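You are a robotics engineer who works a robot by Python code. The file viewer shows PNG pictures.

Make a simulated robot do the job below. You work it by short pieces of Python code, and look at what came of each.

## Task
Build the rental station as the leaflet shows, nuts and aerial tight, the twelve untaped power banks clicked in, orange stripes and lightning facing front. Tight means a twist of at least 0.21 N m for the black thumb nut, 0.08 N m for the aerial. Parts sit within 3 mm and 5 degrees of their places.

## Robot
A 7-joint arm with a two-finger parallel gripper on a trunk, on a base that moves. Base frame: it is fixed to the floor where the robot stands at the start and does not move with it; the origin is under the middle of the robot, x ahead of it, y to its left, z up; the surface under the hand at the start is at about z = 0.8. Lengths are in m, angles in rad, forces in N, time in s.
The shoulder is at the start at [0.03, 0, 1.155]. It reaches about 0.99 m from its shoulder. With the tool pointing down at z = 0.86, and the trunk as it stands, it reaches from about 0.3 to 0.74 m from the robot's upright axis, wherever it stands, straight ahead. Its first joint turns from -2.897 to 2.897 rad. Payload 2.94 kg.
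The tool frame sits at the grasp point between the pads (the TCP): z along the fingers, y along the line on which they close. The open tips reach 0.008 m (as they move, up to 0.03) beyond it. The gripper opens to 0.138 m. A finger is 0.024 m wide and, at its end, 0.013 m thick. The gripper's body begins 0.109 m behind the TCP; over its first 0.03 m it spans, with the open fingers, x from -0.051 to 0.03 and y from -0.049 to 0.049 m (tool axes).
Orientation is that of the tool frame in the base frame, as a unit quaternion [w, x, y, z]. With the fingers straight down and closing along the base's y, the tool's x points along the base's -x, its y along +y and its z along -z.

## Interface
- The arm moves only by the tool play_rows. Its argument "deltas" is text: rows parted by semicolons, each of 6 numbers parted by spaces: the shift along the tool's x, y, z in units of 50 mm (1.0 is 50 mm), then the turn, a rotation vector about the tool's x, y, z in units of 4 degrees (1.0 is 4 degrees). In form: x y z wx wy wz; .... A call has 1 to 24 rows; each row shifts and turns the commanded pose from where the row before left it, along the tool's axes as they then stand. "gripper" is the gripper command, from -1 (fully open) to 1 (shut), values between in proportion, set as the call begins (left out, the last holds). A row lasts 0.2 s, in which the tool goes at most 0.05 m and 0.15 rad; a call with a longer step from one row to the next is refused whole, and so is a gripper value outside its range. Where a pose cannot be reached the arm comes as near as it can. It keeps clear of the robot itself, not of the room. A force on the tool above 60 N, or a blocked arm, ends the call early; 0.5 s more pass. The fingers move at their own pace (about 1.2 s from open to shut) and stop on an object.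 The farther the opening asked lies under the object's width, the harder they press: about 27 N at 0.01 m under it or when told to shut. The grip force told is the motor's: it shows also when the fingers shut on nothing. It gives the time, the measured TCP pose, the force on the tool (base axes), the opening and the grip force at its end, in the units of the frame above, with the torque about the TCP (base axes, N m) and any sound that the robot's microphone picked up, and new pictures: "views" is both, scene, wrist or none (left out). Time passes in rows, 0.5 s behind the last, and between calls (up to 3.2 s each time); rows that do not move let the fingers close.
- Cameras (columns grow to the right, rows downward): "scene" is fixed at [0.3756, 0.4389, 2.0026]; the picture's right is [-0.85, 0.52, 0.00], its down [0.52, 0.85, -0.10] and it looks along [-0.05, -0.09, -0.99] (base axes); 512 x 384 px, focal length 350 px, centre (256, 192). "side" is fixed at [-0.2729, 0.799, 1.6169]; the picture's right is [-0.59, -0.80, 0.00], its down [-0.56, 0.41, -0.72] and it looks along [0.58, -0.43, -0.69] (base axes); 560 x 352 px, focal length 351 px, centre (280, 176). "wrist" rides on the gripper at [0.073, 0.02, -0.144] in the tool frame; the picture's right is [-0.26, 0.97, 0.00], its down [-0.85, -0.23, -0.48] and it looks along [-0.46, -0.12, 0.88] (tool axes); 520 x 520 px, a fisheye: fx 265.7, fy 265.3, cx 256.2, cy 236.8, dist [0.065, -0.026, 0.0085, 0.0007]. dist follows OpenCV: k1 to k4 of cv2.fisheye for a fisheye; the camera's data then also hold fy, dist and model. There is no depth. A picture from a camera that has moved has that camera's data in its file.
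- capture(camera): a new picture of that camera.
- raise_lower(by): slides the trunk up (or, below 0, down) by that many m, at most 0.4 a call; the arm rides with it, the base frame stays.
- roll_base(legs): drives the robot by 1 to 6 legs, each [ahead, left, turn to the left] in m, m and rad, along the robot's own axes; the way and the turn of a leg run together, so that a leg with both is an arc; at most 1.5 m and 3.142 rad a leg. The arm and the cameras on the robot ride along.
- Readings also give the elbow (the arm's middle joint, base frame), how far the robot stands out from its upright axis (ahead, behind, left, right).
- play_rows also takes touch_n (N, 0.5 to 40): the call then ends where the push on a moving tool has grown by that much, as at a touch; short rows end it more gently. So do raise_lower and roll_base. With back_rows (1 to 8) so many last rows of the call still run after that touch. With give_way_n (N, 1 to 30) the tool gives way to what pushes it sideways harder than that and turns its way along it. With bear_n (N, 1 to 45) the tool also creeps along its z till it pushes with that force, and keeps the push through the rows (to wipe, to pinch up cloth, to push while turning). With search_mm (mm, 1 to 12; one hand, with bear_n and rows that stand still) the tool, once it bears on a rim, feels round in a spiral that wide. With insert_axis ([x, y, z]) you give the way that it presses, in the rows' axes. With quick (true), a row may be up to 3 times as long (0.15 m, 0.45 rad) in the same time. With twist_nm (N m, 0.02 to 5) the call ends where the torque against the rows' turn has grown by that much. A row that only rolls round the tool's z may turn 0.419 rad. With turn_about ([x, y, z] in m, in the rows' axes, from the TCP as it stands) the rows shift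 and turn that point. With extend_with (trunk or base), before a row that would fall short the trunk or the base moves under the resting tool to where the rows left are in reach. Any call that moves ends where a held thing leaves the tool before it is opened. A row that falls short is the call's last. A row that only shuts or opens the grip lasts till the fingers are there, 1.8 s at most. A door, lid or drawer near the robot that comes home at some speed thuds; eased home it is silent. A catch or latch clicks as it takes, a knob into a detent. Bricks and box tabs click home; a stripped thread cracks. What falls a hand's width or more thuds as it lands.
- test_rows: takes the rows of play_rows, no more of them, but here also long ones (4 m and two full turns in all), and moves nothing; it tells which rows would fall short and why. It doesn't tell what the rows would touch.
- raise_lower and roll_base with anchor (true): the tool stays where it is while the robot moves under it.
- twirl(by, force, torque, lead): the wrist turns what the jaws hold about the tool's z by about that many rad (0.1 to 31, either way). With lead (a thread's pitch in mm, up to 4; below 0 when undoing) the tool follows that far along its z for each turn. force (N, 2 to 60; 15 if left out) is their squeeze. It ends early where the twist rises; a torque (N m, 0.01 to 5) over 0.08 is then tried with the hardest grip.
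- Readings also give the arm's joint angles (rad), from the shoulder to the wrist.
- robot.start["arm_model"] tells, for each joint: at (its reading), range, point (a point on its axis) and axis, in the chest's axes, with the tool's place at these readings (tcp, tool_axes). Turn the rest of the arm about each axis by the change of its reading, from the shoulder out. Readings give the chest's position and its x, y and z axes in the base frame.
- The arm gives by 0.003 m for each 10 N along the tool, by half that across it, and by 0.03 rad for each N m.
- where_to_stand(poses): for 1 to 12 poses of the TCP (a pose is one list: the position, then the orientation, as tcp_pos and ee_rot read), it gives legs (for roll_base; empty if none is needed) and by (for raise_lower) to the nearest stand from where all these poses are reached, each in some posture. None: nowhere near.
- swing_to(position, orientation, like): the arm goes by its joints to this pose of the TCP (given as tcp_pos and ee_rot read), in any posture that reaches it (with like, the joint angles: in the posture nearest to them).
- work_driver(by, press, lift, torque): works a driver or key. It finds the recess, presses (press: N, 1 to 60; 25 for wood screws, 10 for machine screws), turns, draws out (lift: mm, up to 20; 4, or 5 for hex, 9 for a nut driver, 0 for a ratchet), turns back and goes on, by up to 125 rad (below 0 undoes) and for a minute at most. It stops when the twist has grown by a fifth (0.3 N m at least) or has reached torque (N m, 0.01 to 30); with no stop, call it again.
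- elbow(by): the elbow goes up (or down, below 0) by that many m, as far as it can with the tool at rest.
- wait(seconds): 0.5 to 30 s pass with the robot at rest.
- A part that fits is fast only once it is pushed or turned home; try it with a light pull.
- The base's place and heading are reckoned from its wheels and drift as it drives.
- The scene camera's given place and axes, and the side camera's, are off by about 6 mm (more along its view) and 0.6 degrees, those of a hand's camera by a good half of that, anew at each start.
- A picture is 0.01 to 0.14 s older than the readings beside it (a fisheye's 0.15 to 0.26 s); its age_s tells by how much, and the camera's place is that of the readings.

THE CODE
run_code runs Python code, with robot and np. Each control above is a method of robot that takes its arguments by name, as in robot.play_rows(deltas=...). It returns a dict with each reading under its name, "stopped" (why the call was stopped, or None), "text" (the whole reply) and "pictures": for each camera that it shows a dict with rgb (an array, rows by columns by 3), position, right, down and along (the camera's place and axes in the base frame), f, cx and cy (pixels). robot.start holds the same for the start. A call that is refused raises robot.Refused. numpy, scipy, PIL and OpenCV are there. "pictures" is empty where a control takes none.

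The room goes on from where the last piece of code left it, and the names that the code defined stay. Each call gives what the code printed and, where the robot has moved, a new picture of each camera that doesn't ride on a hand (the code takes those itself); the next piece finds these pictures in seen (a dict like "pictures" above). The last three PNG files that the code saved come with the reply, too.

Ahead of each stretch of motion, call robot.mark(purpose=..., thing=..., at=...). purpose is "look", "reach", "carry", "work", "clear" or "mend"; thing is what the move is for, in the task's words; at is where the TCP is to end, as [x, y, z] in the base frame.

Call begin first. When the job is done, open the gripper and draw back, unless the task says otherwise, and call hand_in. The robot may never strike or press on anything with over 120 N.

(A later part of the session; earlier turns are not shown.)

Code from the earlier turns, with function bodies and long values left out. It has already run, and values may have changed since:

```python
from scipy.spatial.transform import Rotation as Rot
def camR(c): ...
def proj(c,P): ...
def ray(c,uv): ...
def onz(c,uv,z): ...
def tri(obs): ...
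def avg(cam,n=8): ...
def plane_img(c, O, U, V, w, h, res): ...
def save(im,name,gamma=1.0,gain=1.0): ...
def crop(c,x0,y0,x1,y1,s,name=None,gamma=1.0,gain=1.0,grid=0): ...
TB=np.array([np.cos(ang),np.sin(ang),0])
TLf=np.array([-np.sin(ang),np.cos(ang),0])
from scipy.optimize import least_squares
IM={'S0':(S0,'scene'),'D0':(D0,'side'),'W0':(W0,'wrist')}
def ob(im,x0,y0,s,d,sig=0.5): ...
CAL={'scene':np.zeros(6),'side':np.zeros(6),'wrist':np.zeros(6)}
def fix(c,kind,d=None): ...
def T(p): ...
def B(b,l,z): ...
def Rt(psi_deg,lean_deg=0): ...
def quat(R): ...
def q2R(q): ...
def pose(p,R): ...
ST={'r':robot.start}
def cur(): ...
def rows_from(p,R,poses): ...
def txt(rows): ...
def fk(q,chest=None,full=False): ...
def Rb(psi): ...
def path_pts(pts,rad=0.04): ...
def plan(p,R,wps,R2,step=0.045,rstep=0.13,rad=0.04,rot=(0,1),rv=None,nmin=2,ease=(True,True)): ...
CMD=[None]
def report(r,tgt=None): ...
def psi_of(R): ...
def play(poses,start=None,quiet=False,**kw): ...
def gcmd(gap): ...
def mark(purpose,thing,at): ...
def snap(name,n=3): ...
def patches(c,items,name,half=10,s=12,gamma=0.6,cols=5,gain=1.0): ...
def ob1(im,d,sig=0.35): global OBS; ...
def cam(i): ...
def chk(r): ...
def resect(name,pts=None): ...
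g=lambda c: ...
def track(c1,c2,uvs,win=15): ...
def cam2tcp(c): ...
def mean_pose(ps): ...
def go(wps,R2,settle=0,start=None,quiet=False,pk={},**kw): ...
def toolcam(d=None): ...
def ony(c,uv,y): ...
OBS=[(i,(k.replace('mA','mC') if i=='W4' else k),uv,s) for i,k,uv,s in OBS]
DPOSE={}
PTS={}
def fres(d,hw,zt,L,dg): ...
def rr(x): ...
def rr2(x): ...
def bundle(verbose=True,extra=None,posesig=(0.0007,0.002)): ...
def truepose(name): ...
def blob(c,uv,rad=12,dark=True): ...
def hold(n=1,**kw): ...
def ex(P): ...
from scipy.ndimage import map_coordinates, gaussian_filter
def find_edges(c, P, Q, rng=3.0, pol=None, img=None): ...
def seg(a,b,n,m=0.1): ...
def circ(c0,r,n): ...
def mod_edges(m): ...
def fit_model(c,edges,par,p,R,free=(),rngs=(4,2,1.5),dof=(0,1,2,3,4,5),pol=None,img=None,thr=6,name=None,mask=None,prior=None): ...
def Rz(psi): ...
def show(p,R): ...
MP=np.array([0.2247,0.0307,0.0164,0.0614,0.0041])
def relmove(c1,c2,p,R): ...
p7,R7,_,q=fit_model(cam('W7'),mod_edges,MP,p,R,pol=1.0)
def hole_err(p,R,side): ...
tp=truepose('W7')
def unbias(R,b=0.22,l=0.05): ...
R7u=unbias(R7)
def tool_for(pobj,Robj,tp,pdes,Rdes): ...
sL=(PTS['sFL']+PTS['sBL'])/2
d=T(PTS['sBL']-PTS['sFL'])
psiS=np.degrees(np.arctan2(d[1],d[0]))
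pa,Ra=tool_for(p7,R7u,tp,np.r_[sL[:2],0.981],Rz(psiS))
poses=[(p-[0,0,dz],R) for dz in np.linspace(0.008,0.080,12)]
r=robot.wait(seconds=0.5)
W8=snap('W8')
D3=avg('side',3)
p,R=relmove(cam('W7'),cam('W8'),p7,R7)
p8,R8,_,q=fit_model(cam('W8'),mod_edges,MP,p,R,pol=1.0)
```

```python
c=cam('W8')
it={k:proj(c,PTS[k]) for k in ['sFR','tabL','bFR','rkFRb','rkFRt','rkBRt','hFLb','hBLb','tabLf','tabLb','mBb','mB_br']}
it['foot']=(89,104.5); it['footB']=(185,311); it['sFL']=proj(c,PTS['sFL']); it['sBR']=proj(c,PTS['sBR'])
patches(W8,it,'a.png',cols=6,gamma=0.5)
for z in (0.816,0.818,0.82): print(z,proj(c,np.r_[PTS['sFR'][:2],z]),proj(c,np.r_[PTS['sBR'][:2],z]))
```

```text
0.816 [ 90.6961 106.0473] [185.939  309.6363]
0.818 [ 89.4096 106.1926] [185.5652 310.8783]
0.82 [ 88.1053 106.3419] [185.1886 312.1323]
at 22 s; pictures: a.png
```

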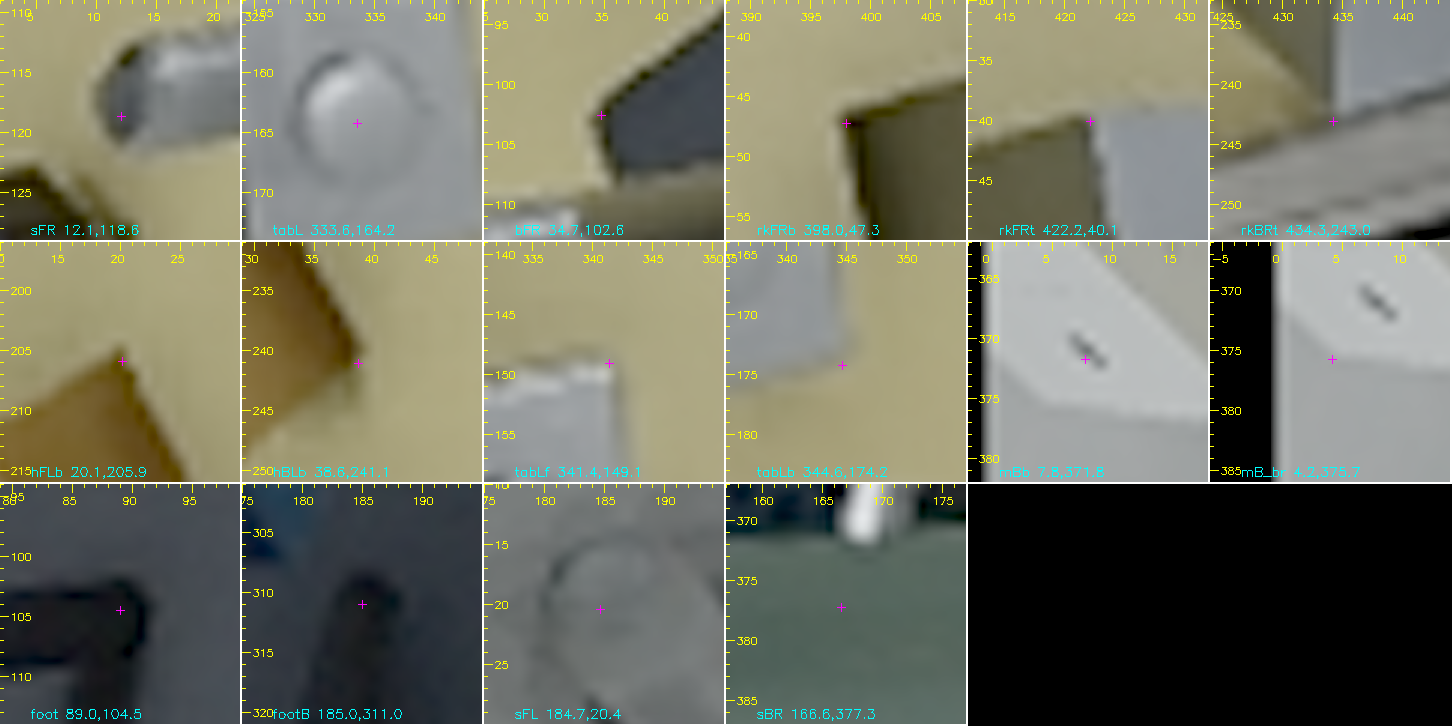

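```python
ob1('W8',dict(sFR=(12.3,117.0),tabL=(333.6,163.8),bFR=(34.5,102.0),rkFRb=(397.3,46.3),rkFRt=(422.2,39.6),hFLb=(20.4,204.9),hBLb=(39.0,240.3),tabLf=(341.8,148.6),tabLb=(345.0,174.0),mBb=(8.1,371.0),sFL=(185.6,20.0)),0.35)
bundle(['mBf','mBb','sFL','sBL','sFR','sBR'],extra=ex)
CMD[0]=truepose('W8'); p0=CMD[0][0]
mB=(PTS['mBf']+PTS['mBb'])/2; d=T(PTS['mBb']-PTS['mBf']); psiB=np.degrees(np.arctan2(d[1],d[0])); print(T(mB),psiB)
mark('clear','first slot module',p0+[0,0,0.09])
r=hold(1,gripper=gcmd(0.10),quiet=True)
mark('reach','second slot module',mB)
hov=mB+[0,0,0.06]
r=go([np.r_[p0[:2],1.0],np.r_[hov[:2],1.0],hov],Rt(psiB),settle=2,pk=dict(rad=[0.07,0.07]))
W9=snap('W9')
p9,R9,_,q=fit_model(cam('W9'),mod_edges,MP,mB,Rz(psiB),pol=1.0,name='a.png'); print(show(p9,R9),q)
```

```text
wrist [ 1.5536  3.7199  9.061  -3.6541 -1.2472  0.8936] [0.3448 0.749  1.5214 1.9342 1.769  1.6099] cost 66.81034567963667 301
  W0 [ 2.9   0.78 -1.41 -2.59 -1.96  0.37]
  W1 [-3.41  7.53  0.    1.38 -7.86 19.26]
  W3 [ 0.44  0.09 -0.14 -0.51 -0.29 -1.62]
  W4 [ 0.01  0.09  0.06  0.55  0.06 -0.53]
  W5 [-0.31 -0.58  0.3   1.38 -0.77  0.4 ]
  W7 [-0.12 -0.04 -0.05 -2.14  1.22  0.37]
  W8 [-0.    0.31 -0.16 -0.96  0.06 -0.26]
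mBb [ 0.6706 -0.4215  0.8681] [1.1 0.8 1.8] []
mBf [ 0.4456 -0.4231  0.8681] [0.9 0.9 1.8] []
sBL [0.6213 0.0809 0.9039] [0.7 0.6 1.8] []
sBR [ 0.6207 -0.0307  0.9037] [0.8 0.5 1.8] []
sFL [0.3963 0.0821 0.9039] [0.6 0.6 1.8] []
sFR [ 0.3957 -0.0295  0.9039] [0.6 0.6 1.8] []
[ 0.5581 -0.4223  0.8681] 0.4140539277382389
t=26.4 T=[ 0.5559 -0.4201  0.9281] psi=0.35 tilt=[-0.07 -0.22] F=[-0.1 -0.1  0. ] M=[ 0.01 -0.01  0.01] gap=0.1005 gf=0.0 q7=-1.13 stop=None
   err mm [-2.14  2.24 -0.01] deg [-0.22  0.07 -0.06]
   mean force: [-0.3, 0.16, -0.49] | joints allow a turn about the tool's z of: [4.363, -2.618]
[ 0.5567 -0.4224  0.8679] yaw 0.27 tilt(b,l of up) [-0.3   0.32] (236, 0.17)
at 26 s; pictures: scene, side, a.png
```

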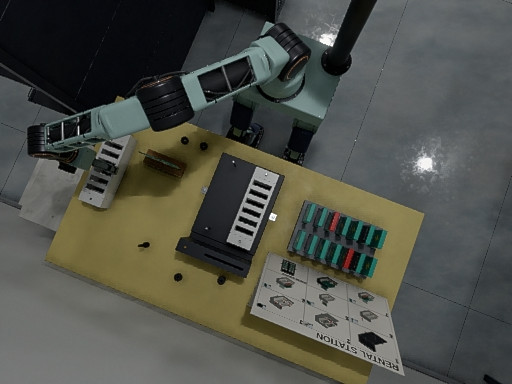

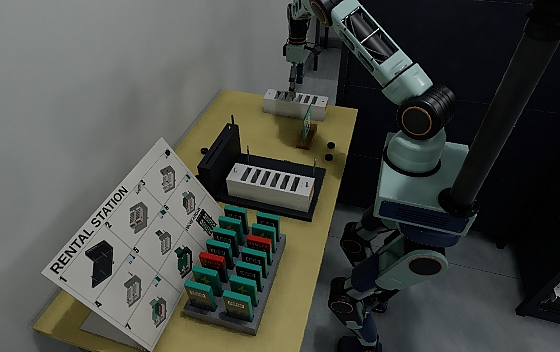

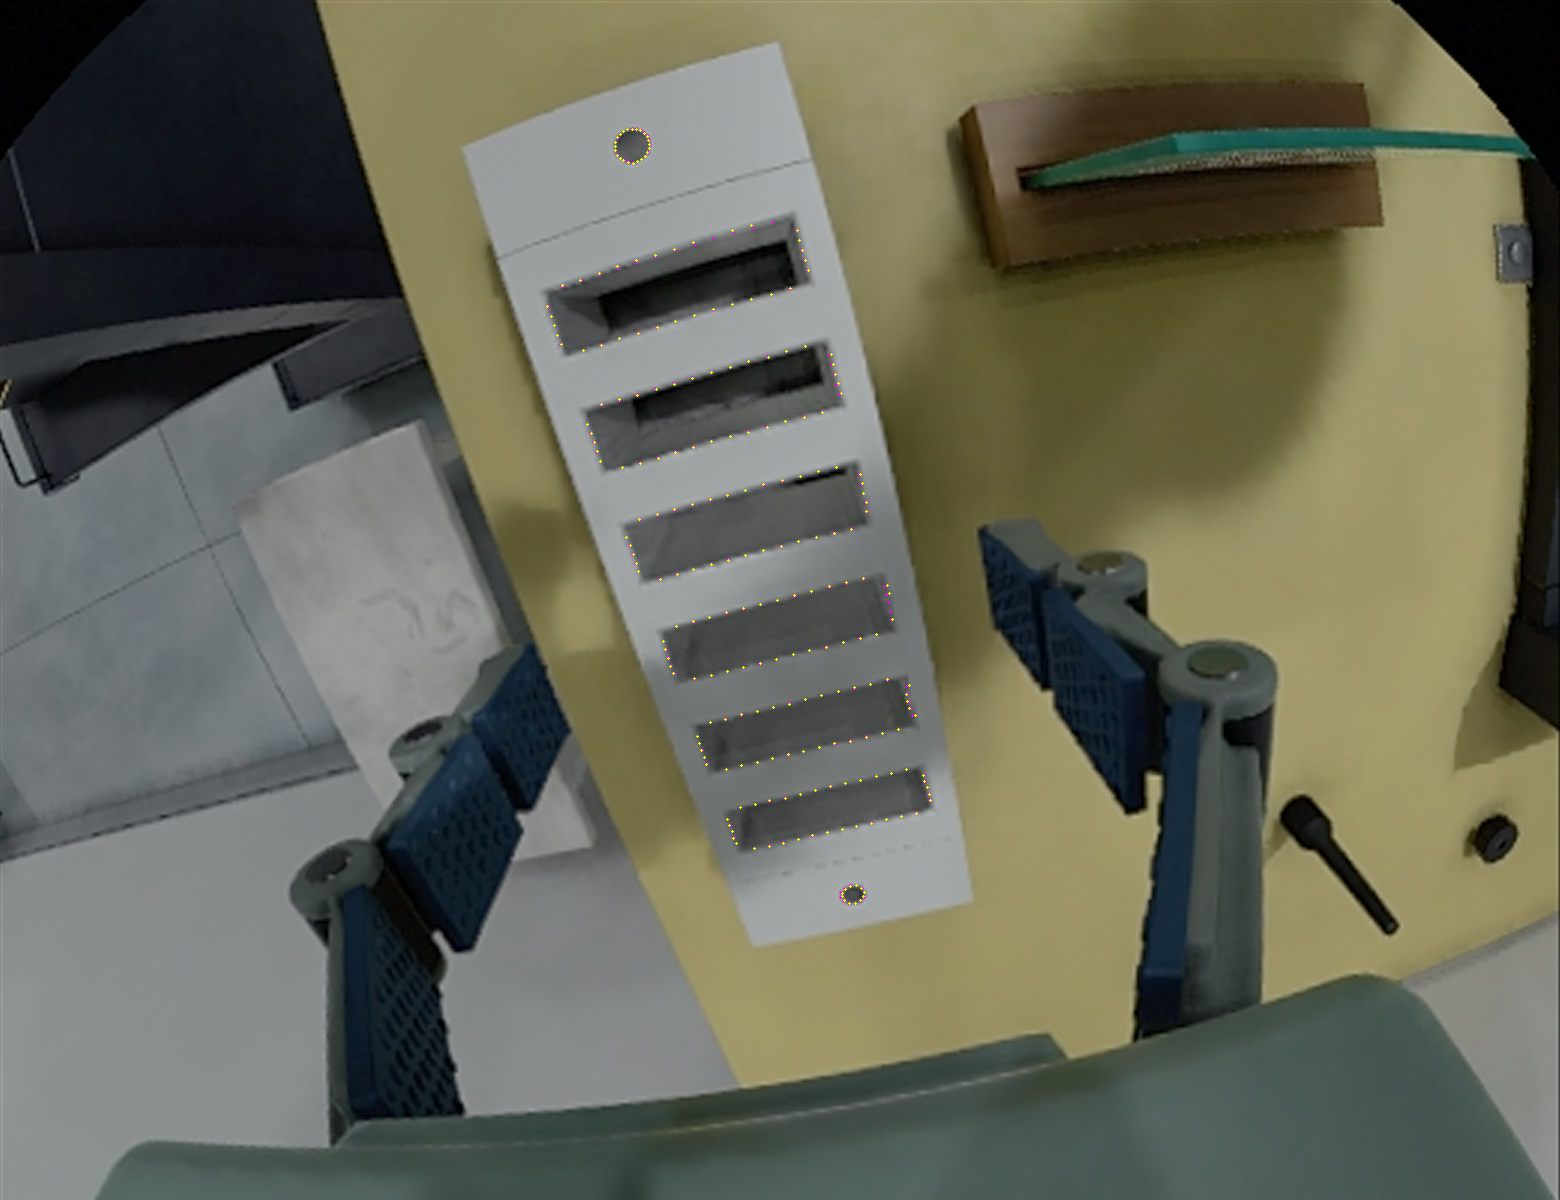

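```python
ob1('W9',dict(mBf=blob(W9,(632/3,146/3),10),mBb=blob(W9,(852/3,894/3),7)),0.25)
ob1('W9',dict(mB_fl=(778/3,42/3),mB_fr=(464/3,147/3),mB_bl=(973/3,902/3),mB_br=(752/3,947/3),aertop=(1390/3,928/3),nutC=(1501/3,842/3),signTR=(1173/3,139/3)),0.5)
bundle(['mBf','mBb','aertop','nutC','signTR'],extra=ex)
CMD[0]=truepose('W9')
mB=(PTS['mBf']+PTS['mBb'])/2; d=T(PTS['mBb']-PTS['mBf']); psiB=np.degrees(np.arctan2(d[1],d[0]))
gp=np.r_[mB[:2],0.868]
mark('reach','second slot module',gp)
r=go([gp+[0,0,0.04],gp],Rt(psiB),pk=dict(rad=0.02,step=0.025))
r=hold(1,gripper=1.0)
W10=snap('W10')
if abs(r['finger_gap']-0.078)<0.003:
    sR=(PTS['sFR']+PTS['sBR'])/2; d=T(PTS['sBR']-PTS['sFR']); psiS=np.degrees(np.arctan2(d[1],d[0]))
    p0=CMD[0][0]; tgt=np.r_[sR[:2],0.986]
    mark('carry','second slot module',np.r_[sR[:2],0.888])
    r=go([np.r_[p0[:2],1.025],np.r_[tgt[:2],1.025],tgt],Rt(psiS),settle=2,pk=dict(rad=[0.04,0.035],step=0.04))
    W11=snap('W11')
    c=cam('W11')
    p,R=relmove(cam('W7'),c,p7,R7)
    p11,R11,_,q=fit_model(c,mod_edges,MP,p,R,pol=1.0,rngs=(6,3,1.5),name='a.png'); print(show(p11,R11),q)
    it={k:proj(c,PTS[k]) for k in ['sFL','sBL','tabL','bFL','nutA','nutB','slotL','wFL','rkFRb','rkFRt','rkBRt','hFLb','hBLb','tabLf','tabLb','aertop','signTR','wFR']}
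    patches(W11,it,'b.png',cols=6)
```

```text
wrist [ 1.6932  3.6141  9.0927 -4.3534 -2.0636  1.9846] [0.3156 0.7414 1.5201 1.8109 1.5823 1.4697] cost 72.09129156640799 319
  W0 [ 2.93  0.59 -1.29 -2.32 -1.3   0.51]
  W1 [-3.52  7.25  0.28  1.05 -7.09 18.97]
  W3 [ 0.5  -0.09 -0.25 -0.56 -0.33 -1.63]
  W4 [-0.15 -0.17  0.06  0.48 -0.08  0.17]
  W5 [-0.44 -0.66  0.18  1.4  -1.55  0.59]
  W7 [-0.09 -0.09 -0.07 -2.1   1.35  0.29]
  W8 [ 0.    0.37 -0.19 -0.86  0.23 -0.33]
  W9 [ 0.17  0.56  0.27 -0.1   0.33  0.22]
aertop [ 0.7506 -0.2128  0.8809] [1.  0.7 1.8] []
mBb [ 0.6701 -0.4217  0.8682] [0.8 0.6 1.7] []
mBf [ 0.4453 -0.4227  0.8682] [0.7 0.7 1.7] []
nutC [ 0.8091 -0.0704  0.8129] [0.9 1.3 1.9] []
signTR [ 0.4743 -0.3198  0.9134] [0.7 0.6 1.8] []
t=27.8 T=[ 0.5589 -0.4223  0.8685] psi=0.46 tilt=[-0.11  0.04] F=[-1.2 -0.2  0.1] M=[-0.03  0.03 -0.02] gap=0.1005 gf=0.0 q7=-1.15 stop=None
   err mm [ 1.15 -0.09  0.5 ] deg [0.04 0.11 0.21]
   joints allow a turn about the tool's z of: [4.363, -2.618]
t=29.0 T=[ 0.5588 -0.4222  0.8687] psi=0.46 tilt=[-0.14 -0.07] F=[-0.5  0.  -0.4] M=[-0.13 -0.33  0.02] gap=0.0781 gf=27.1 q7=-1.15 stop=None
   err mm [ 1.07 -0.03  0.7 ] deg [-0.07  0.14  0.21]
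   mean force: [0.15, 0.14, 0.17] | joints allow a turn about the tool's z of: [4.363, -2.618]
t=32.7 T=[ 0.5083 -0.0302  0.9882] psi=-0.38 tilt=[-0.03  0.25] F=[-0.7  0.8 -4.5] M=[ 0.04 -0.02  0.  ] gap=0.0781 gf=26.6 q7=-0.41 stop=None
   err mm [ 0.2  -0.26  2.2 ] deg [0.25 0.03 0.  ]
   mean force: [0.47, 0.26, -5.64] | joints allow a turn about the tool's z of: [4.189, -2.793]
[ 0.5069 -0.0296  0.9872] yaw -0.32 tilt(b,l of up) [-0.16 -0.56] (227, 0.18)
at 33 s; pictures: scene, side, a.png, b.png
```

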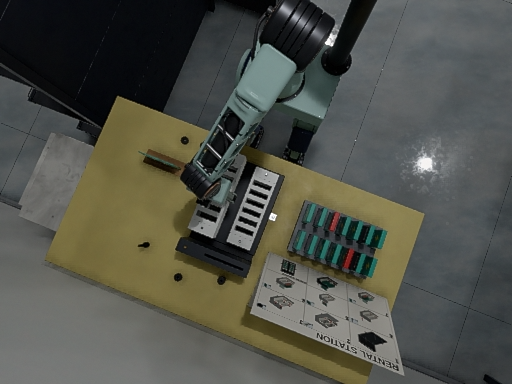

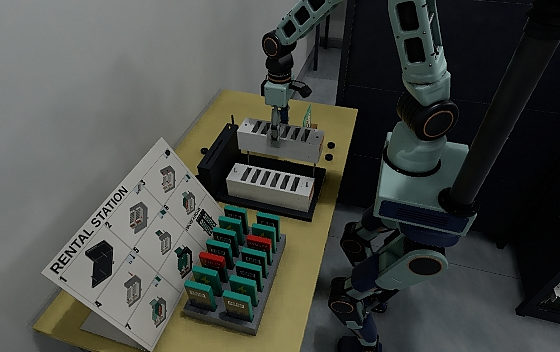

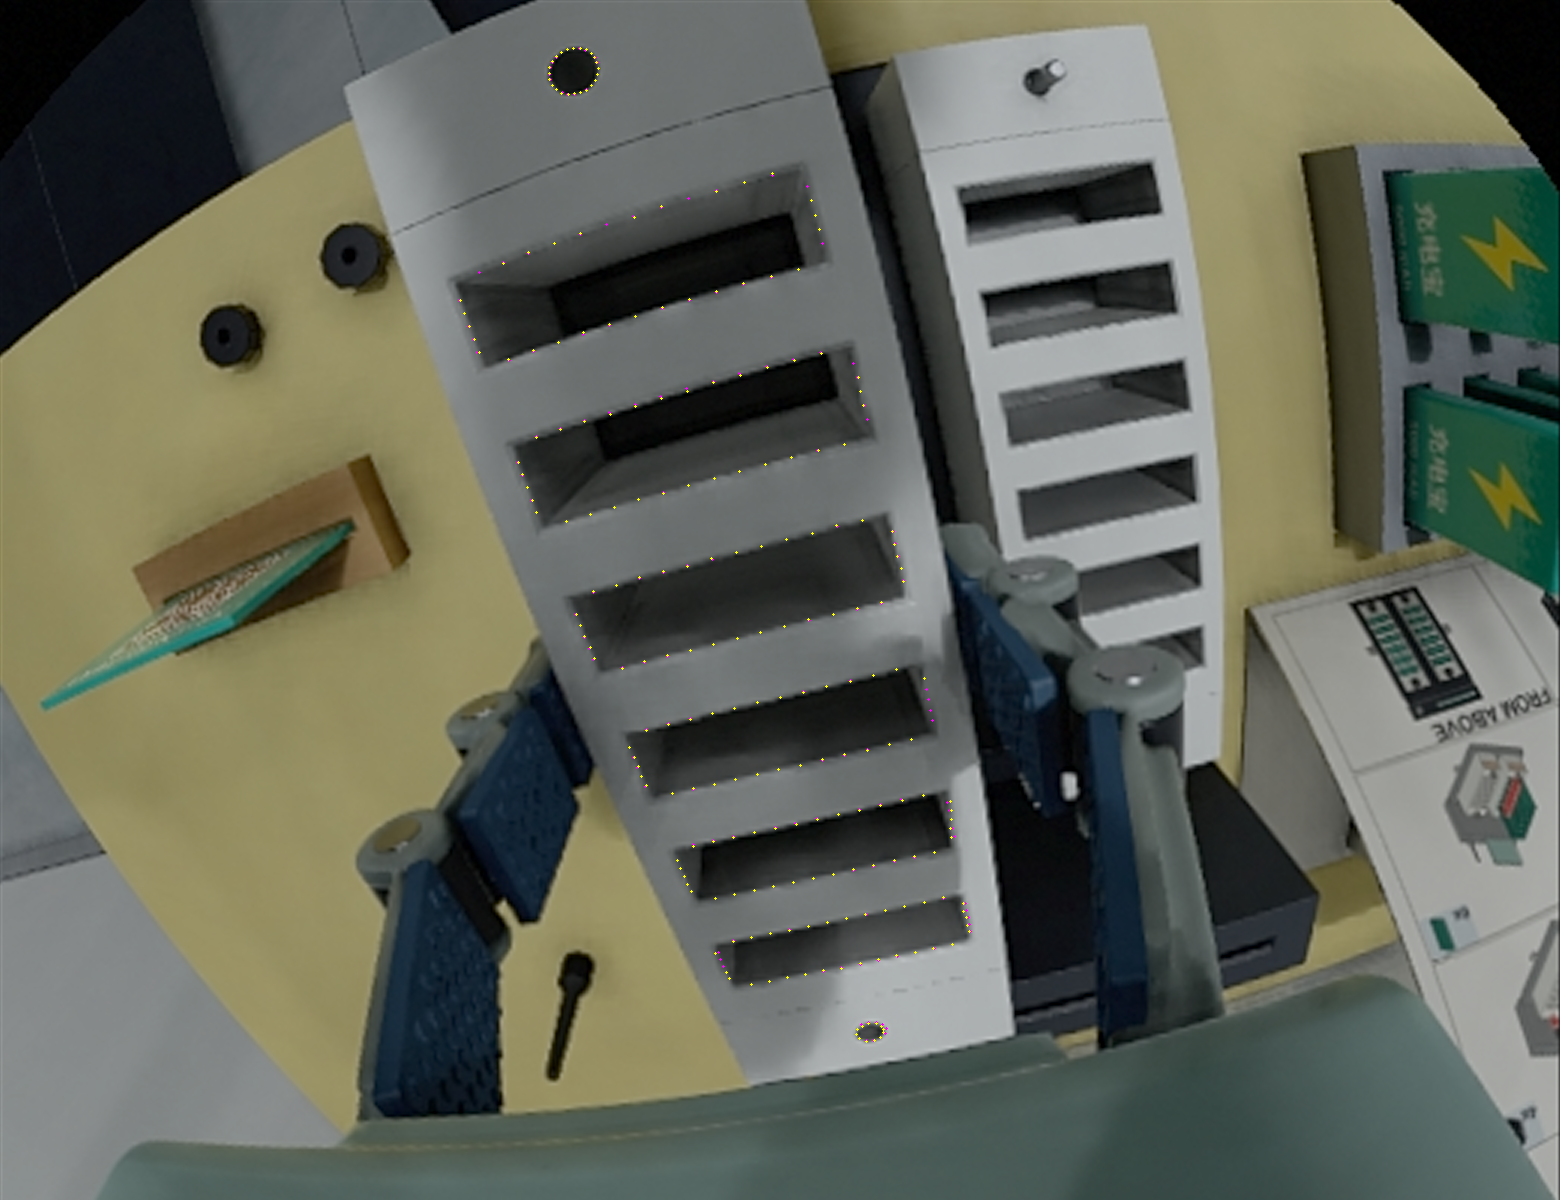

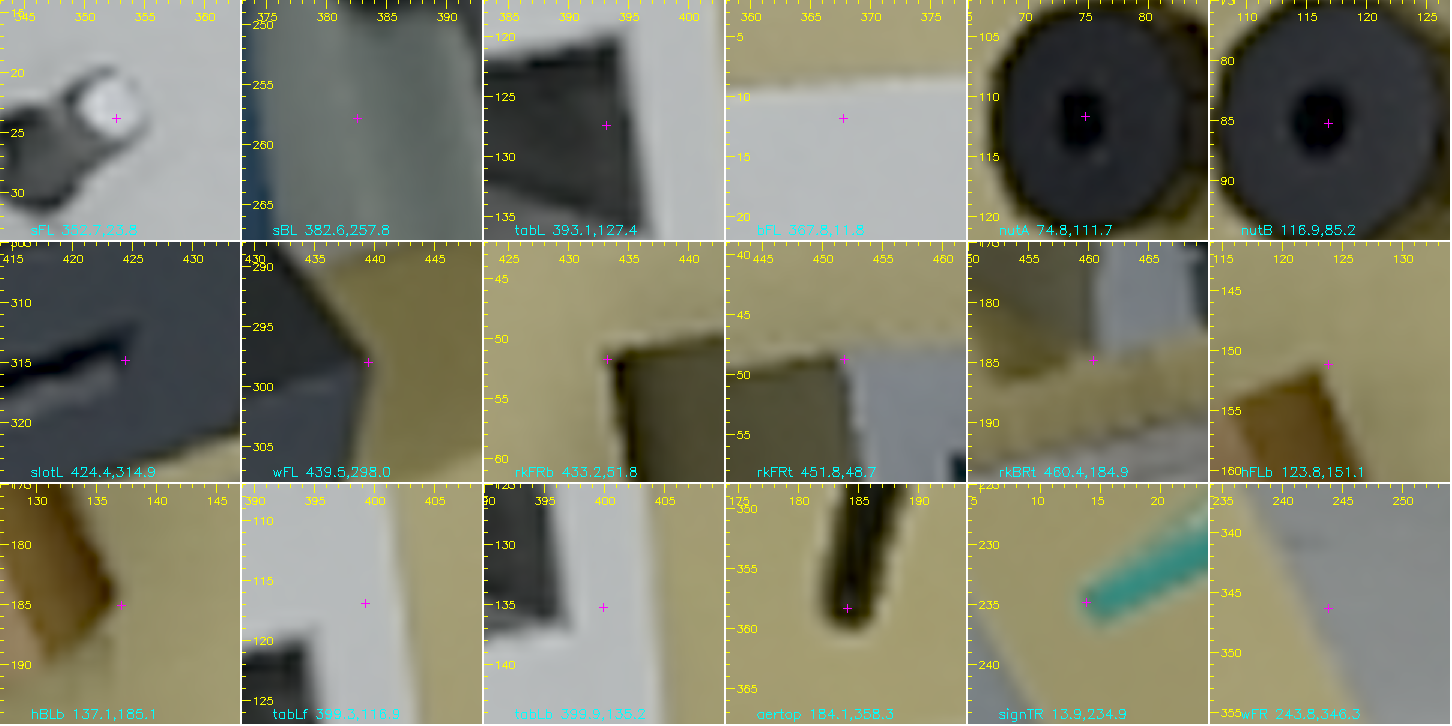

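```python
ob1('W11',dict(sFL=(352.2,22.8),nutA=(74.5,112.0),nutB=(116.2,85.2),slotL=(424.3,314.5),wFL=(439.7,297.7),rkFRb=(433.3,51.0),rkFRt=(451.9,48.2),rkBRt=(460.4,184.9),hFLb=(123.2,151.4),hBLb=(136.8,184.5),aertop=(184.1,358.5),signTR=(14.0,235.7)),0.35)
bundle(['sFL','sBL','sFR','sBR','nutA','nutB','aertop'],extra=ex)
c=cam('W11'); p11,R11,_,q=fit_model(c,mod_edges,MP,p11,R11,pol=1.0); print(show(p11,R11),q)
p,R=relmove(c,cam('W10'),p11,R11); p10,R10,_,q=fit_model(cam('W10'),mod_edges,MP,p,R,pol=1.0); print('on table',show(p10,R10),q)
R11u=unbias(R11,0.2,0.1); hole_err(p11,R11u,'R')
tp=truepose('W11'); print(T(tp[0]),psi_of(tp[1]),np.degrees(T(tp[1][:,2])[:2]))
# left module as seated
pL,RL,_,q=fit_model(c,mod_edges,MP,np.r_[sL[:2],0.887],Rz(-0.35),pol=1.0,mask=lambda uv:uv[:,1]<175,dof=(0,1,2,5)); print('left',show(pL,RL),q)
```

```text
wrist [ 1.7503  3.593   9.1181 -4.4521 -2.3936  2.2793] [0.3028 0.7365 1.5196 1.7284 1.5031 1.4391] cost 76.74320200103259 343
  W0 [ 2.7   0.6  -1.3  -2.24 -0.88 -0.05]
  W1 [-3.7   7.1   0.26  1.09 -6.75 18.36]
  W3 [ 0.44 -0.04 -0.3  -0.26 -0.16 -2.05]
  W4 [-0.18 -0.14  0.06  0.38 -0.08  0.12]
  W5 [-0.49 -0.61  0.18  1.33 -1.61  0.53]
  W7 [-0.15 -0.06 -0.14 -1.85  1.48 -0.02]
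  W8 [-0.11  0.36 -0.35 -0.64  0.47 -0.51]
  W9 [0.18 0.64 0.26 0.06 0.22 0.35]
  W11 [ 0.29 -0.19  0.3  -0.71 -0.44  1.1 ]
aertop [ 0.7507 -0.213   0.8809] [1.  0.6 1.8] []
nutA [ 0.3714 -0.2286  0.8129] [0.7 1.  1.9] []
nutB [ 0.3671 -0.1591  0.8129] [0.6 0.8 1.9] []
sBL [0.621  0.0808 0.9041] [0.7 0.6 1.8] []
sBR [ 0.6203 -0.0307  0.904 ] [0.7 0.5 1.8] []
sFL [0.3963 0.0822 0.9041] [0.6 0.5 1.8] []
sFR [ 0.3955 -0.0292  0.9041] [0.6 0.6 1.8] []
[ 0.5071 -0.0294  0.9869] yaw -0.41 tilt(b,l of up) [-0.21 -0.55] (227, 0.18)
on table [ 0.559  -0.4219  0.8668] yaw 0.45 tilt(b,l of up) [-0.18 -0.2 ] (227, 0.16)
sFR top [-0.82  0.66 82.78] bottom [-0.81  1.2  14.78]
sBR top [-0.89  0.47 82.92] bottom [-0.88  1.   14.92]
[ 0.5086 -0.0294  0.9883] -0.2846952298789631 [-0.0404  0.1427]
left [0.5081 0.0808 0.8879] yaw -0.59 tilt(b,l of up) [0. 0.] (151, 0.12)
at 33 s; pictures: none, as the robot has not moved
```

```python
R11u=unbias(R11,0.2,0.2)
sR=(PTS['sFR']+PTS['sBR'])/2; d=T(PTS['sBR']-PTS['sFR']); psiS=np.degrees(np.arctan2(d[1],d[0]))
pa,Ra=tool_for(p11,R11u,tp,np.r_[sR[:2],0.981],Rz(psiS))
poses=[(pa,Ra)]+[(pa-[0,0,dz],Ra) for dz in np.r_[0.005,0.01,0.015,np.linspace(0.022,0.102,14)]]
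mark('carry','second slot module',np.r_[pa[:2],0.888])
r=play(poses,start=tp,touch_n=6)
```

```text
t=34.8 T=[ 0.5083 -0.0291  0.9592] psi=-0.27 tilt=[0.11 0.33] F=[ 0.3  2.3 -3.8] M=[ 0.09 -0.21  0.05] gap=0.0781 gf=27.2 q7=-0.50 stop=stopped in row 7: the force on the tool changed by as much as was asked; the commanded pose now lies on the row's line, as far along as the tool got
   err mm [-1.12  0.86 78.74] deg [ 0.53 -0.16 -0.03]
   joints allow a turn about the tool's z of: [4.189, -3.84] | stopped in row 7: the force on the tool changed by as much as was asked; the commanded pose now lies on the row's line, as far along as the tool got
at 35 s; pictures: scene, side
```

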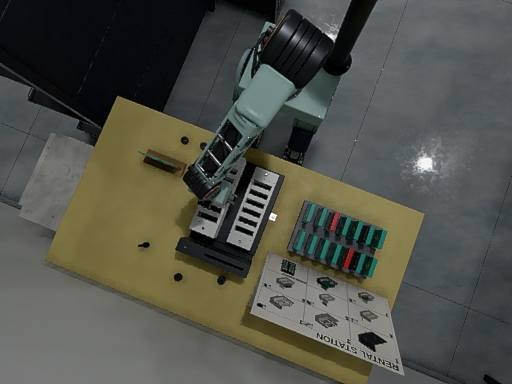

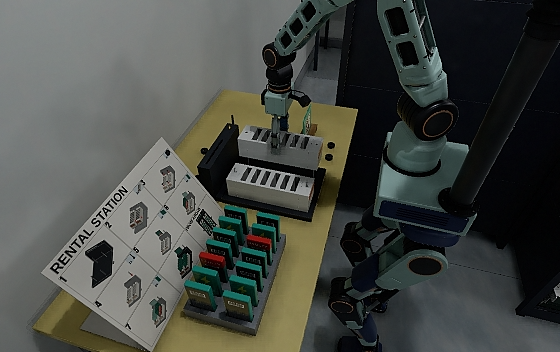

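```python
r=robot.wait(seconds=0.5); ST['r']=r; report(r)
W12=snap('W12')
def autotrack(name,ref,keys,half=7,thr=0.85,sig=0.35,rng=5,verbose=True):
    # match patches of 'ref' warped by a horizontal plane through each point
    c=cam(name); cr=cam(ref); A=g(cr); Bm=g(c); out={}
    for k in keys:
        uvr=[uv for i,kk,uv,s in OBS if i==ref and kk==k]
        if not uvr or k not in PTS: continue
        P=onz(cr,uvr[0],PTS[k][2]); u0=proj(c,P)
        if not (half+2<u0[0]<518-half and half+2<u0[1]<518-half): continue
        ys,xs=np.mgrid[-half:half+1,-half:half+1]; grid=np.stack([xs,ys],-1)+u0
        ur=proj(cr,onz(c,grid,P[2])); t=map_coordinates(A,[ur[...,1],ur[...,0]],order=1); t=(t-t.mean())/t.std()
        def sc(d):
            s=map_coordinates(Bm,[grid[...,1]+d[1],grid[...,0]+d[0]],order=1); return ((s-s.mean())/(s.std()+1e-6)*t).mean()
        best=max(((sc((dx,dy)),dx,dy) for dx in range(-rng,rng+1) for dy in range(-rng,rng+1)))
        for st in (0.5,0.25,0.1):
            best=max(((sc((best[1]+dx*st,best[2]+dy*st)),best[1]+dx*st,best[2]+dy*st) for dx in (-2,-1,0,1,2) for dy in (-2,-1,0,1,2)))
        if verbose: print(k,np.round(best,2),end='; ')
        if best[0]>thr: out[k]=u0+np.array(best[1:])
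    if verbose: print()
    ob1(name,out,sig); return out
def locate(name,verbose=True):
    o=[(k,uv,s) for i,k,uv,s in OBS if i==name and k in PTS]
    P=np.array([PTS[k] for k,_,_ in o]); U=np.array([u for _,u,_ in o]); S_=np.array([s for _,_,s in o])[:,None]
    c0=IM[name][0]
    s=least_squares(lambda d:np.r_[((proj(fix(c0,'wrist',CAL['wrist']+d),P)-U)/S_).ravel(),d/np.array([0.0007]*3+[0.002]*3)],np.zeros(6),x_scale=0.001,loss='soft_l1',f_scale=2)
    DPOSE[name]=s.x
    if verbose: print(name,np.round(s.x*1000,2),'n',len(o),'rms',np.round(np.std(s.fun[:-6]),2))
autotrack('W12','W11',['sFL','nutA','nutB','slotL','wFL','rkFRb','rkFRt','rkBRt','hFLb','hBLb','aertop','signTR'],half=5)
locate('W12')
c=cam('W12'); p,R=relmove(cam('W11'),c,p11,R11); print('no slip',show(p,R))
p12,R12,_,q=fit_model(c,mod_edges,MP,p,R,pol=1.0,name='a.png'); print(show(p12,R12),q)
hole_err(p12,unbias(R12,0.2,0.2),'R')
```

```text
t=35.3 T=[ 0.5083 -0.0288  0.9597] psi=-0.37 tilt=[-0.11 -0.33] F=[ 0.3  3.2 -4.2] M=[ 0.25 -0.13 -0.03] gap=0.0781 gf=26.5 q7=-0.49 stop=None
   mean force: [-0.96, 1.35, -4.76]
sFL [ 0.94  1.85 -1.  ]; nutA [ 0.97 -0.4  -0.75]; nutB [ 0.98 -0.1  -0.9 ]; slotL [ 0.51 -0.75 -4.9 ]; wFL [ 0.89  0.75 -1.5 ]; rkFRb [ 0.99  0.35 -0.75]; rkFRt [ 0.99  0.5  -0.75]; rkBRt [ 0.9 -0.1 -1.9]; hFLb [ 1.    0.   -0.65]; hBLb [ 0.99  0.15 -0.35]; aertop [ 0.8   1.65 -4.8 ]; 
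W12 [-1.45  0.19  0.5  -2.59  2.2   2.05] n 9 rms 0.71
no slip [ 0.5081 -0.0307  0.9578] yaw -0.26 tilt(b,l of up) [-0.27 -0.44]
[ 0.5081 -0.0307  0.9578] yaw -0.25 tilt(b,l of up) [-0.09 -0.41] (226, 0.18)
sFR top [ 0.24 -0.93 53.93] bottom [  0.11  -0.68 -14.07]
sBR top [ 0.18 -0.49 53.63] bottom [  0.05  -0.24 -14.37]
at 35 s; pictures: scene, side, a.png
```

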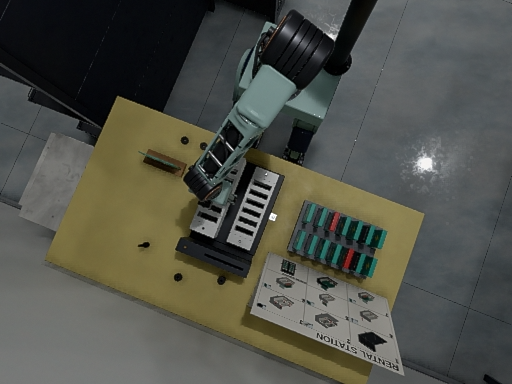

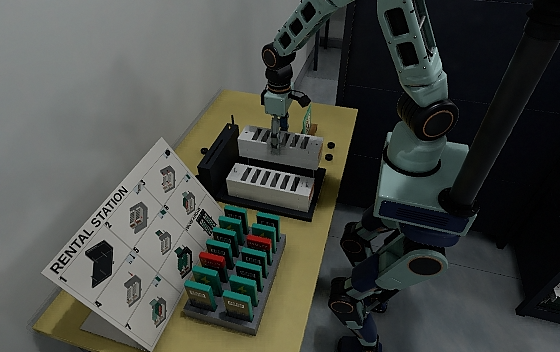

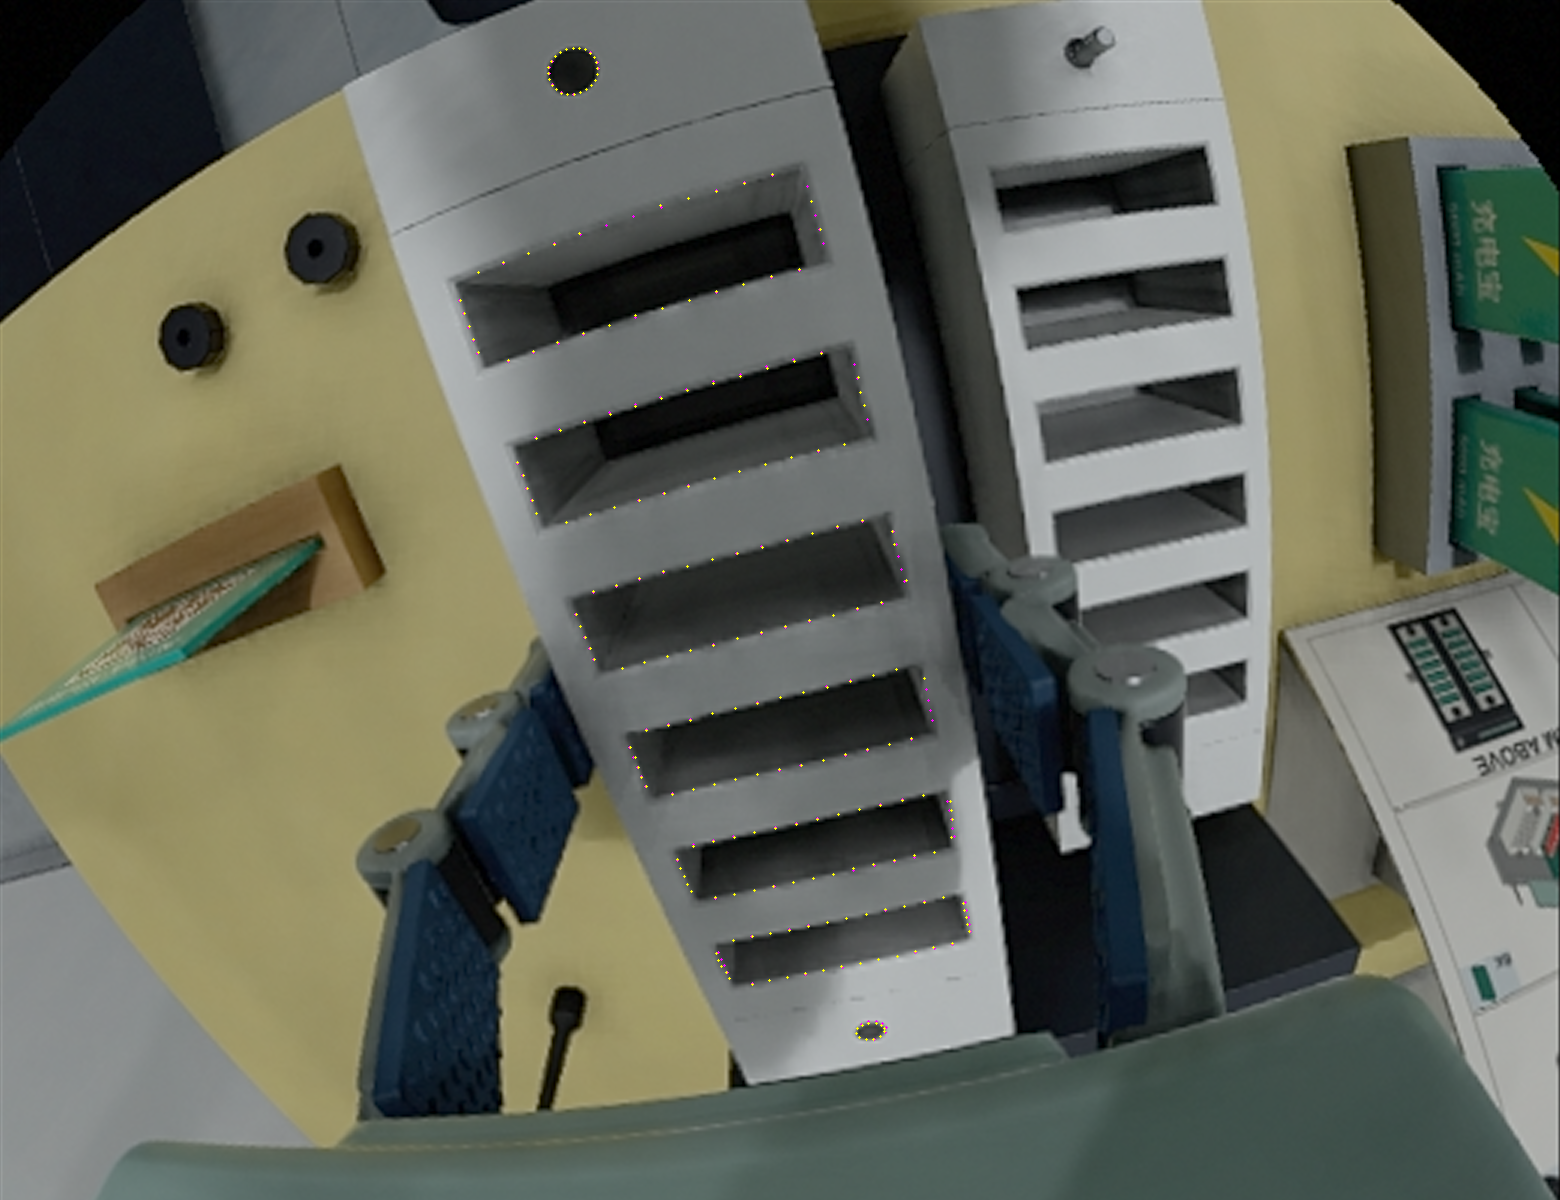

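```python
OBS=[o for o in OBS if not(o[0]=='W12' and o[1] in('sFL','rkBRt','wFL'))]; locate('W12')
tp=truepose('W12')
pa=tp[0]+0.0008*TLf+0.0002*TB; Ra=tp[1]
poses=[(pa-[0,0,dz],Ra) for dz in np.r_[0.002,np.linspace(0.008,0.078,12)]]
r=play(poses,start=tp,touch_n=12)
```

```text
W12 [-0.11  0.19  0.54 -1.59 -0.22 -0.07] n 6 rms 0.35
t=36.4 T=[ 0.5086 -0.0289  0.9592] psi=-0.27 tilt=[0.15 0.07] F=[ 0.   0.4 -4. ] M=[ 0.01  0.1  -0.04] gap=0.0781 gf=27.1 q7=-0.49 stop=stopped in row 3: the force on the tool changed by as much as was asked; the commanded pose now lies on the row's line, as far along as the tool got
   err mm [-1.34  0.   78.04] deg [ 0.2  -0.23 -0.17]
   joints allow a turn about the tool's z of: [4.189, -3.84] | stopped in row 3: the force on the tool changed by as much as was asked; the commanded pose now lies on the row's line, as far along as the tool got
at 36 s; pictures: scene, side
```

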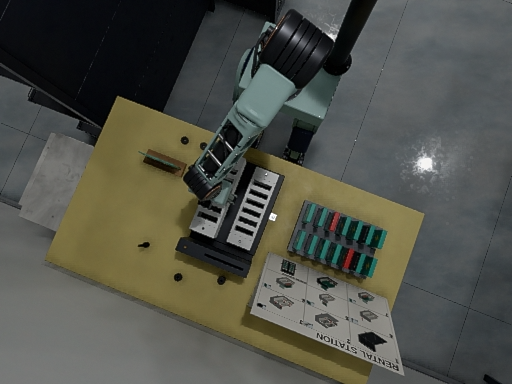

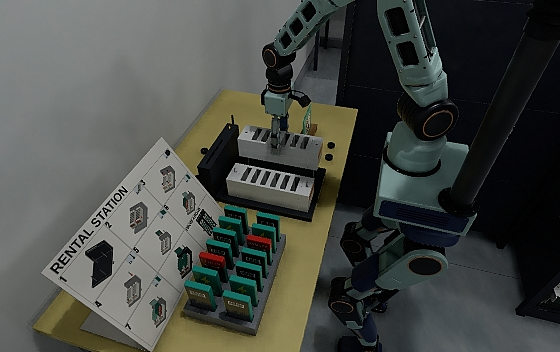

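```python
r=robot.wait(seconds=0.5); ST['r']=r; report(r)
W13=snap('W13')
autotrack('W13','W12',['nutA','nutB','rkFRb','rkFRt','hFLb','hBLb'],half=6)
for nm in ('W12','W13'):
    c=cam(nm); it={k:proj(c,PTS[k]) for k in ['sFL','nutA','nutB','rkFRb','rkFRt','rkBRt','hFLb','hBLb','wFL']}
    patches(IM[nm][0],it,'a.png' if nm=='W12' else 'b.png',cols=5,s=14)
locate('W13')
c=cam('W13'); p,R=relmove(cam('W12'),c,p12,R12); print('no slip',show(p,R))
p13,R13,_,q=fit_model(c,mod_edges,MP,p,R,pol=1.0); print(show(p13,R13),q)
hole_err(p13,unbias(R13,0.2,0.2),'R')
for nm in ('W11','W12','W13'):
    pL,RL,_,q=fit_model(cam(nm),mod_edges,MP,np.r_[sL[:2],0.8875],Rz(-0.5),pol=1.0,mask=lambda uv:(uv[:,1]<175)|(uv[:,0]>400),dof=(0,1,2,5)); print('left',show(pL,RL),q)
D4=avg('side',3); crop(D4,225,105,335,205,12,'c.png',0.55,grid=10)
```

```text
t=37.0 T=[ 0.5084 -0.029   0.9592] psi=-0.27 tilt=[0.15 0.07] F=[-1.4  0.7 -2.5] M=[ 0.05 -0.3  -0.07] gap=0.0781 gf=25.9 q7=-0.49 stop=None
   mean force: [-0.5, 0.04, -3.16]
nutA [ 0.97  1.15 -0.25]; nutB [ 0.99  0.85 -0.1 ]; rkFRb [ 1.    0.85 -0.1 ]; rkFRt [ 0.99  1.   -0.15]; hFLb [ 1.    0.75 -0.5 ]; hBLb [ 1.    0.75 -0.5 ]; 
W13 [-0.33  0.06 -0.01 -0.83 -2.08 -0.73] n 6 rms 0.43
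no slip [ 0.5083 -0.0317  0.9576] yaw -0.28 tilt(b,l of up) [-0.31 -0.47]
[ 0.5084 -0.0307  0.9575] yaw -0.23 tilt(b,l of up) [-0.14 -0.37] (227, 0.17)
sFR top [ 0.52 -1.03 53.54] bottom [  0.45  -0.83 -14.46]
sBR top [ 0.46 -0.5  53.42] bottom [  0.39  -0.3  -14.58]
left [0.5081 0.0808 0.8879] yaw -0.55 tilt(b,l of up) [0. 0.] (161, 0.14)
left [0.5083 0.0817 0.8872] yaw -0.65 tilt(b,l of up) [0. 0.] (167, 0.14)
left [0.5082 0.0807 0.8877] yaw -0.69 tilt(b,l of up) [0. 0.] (168, 0.15)
at 37 s; pictures: scene, side, a.png, b.png, c.png
```

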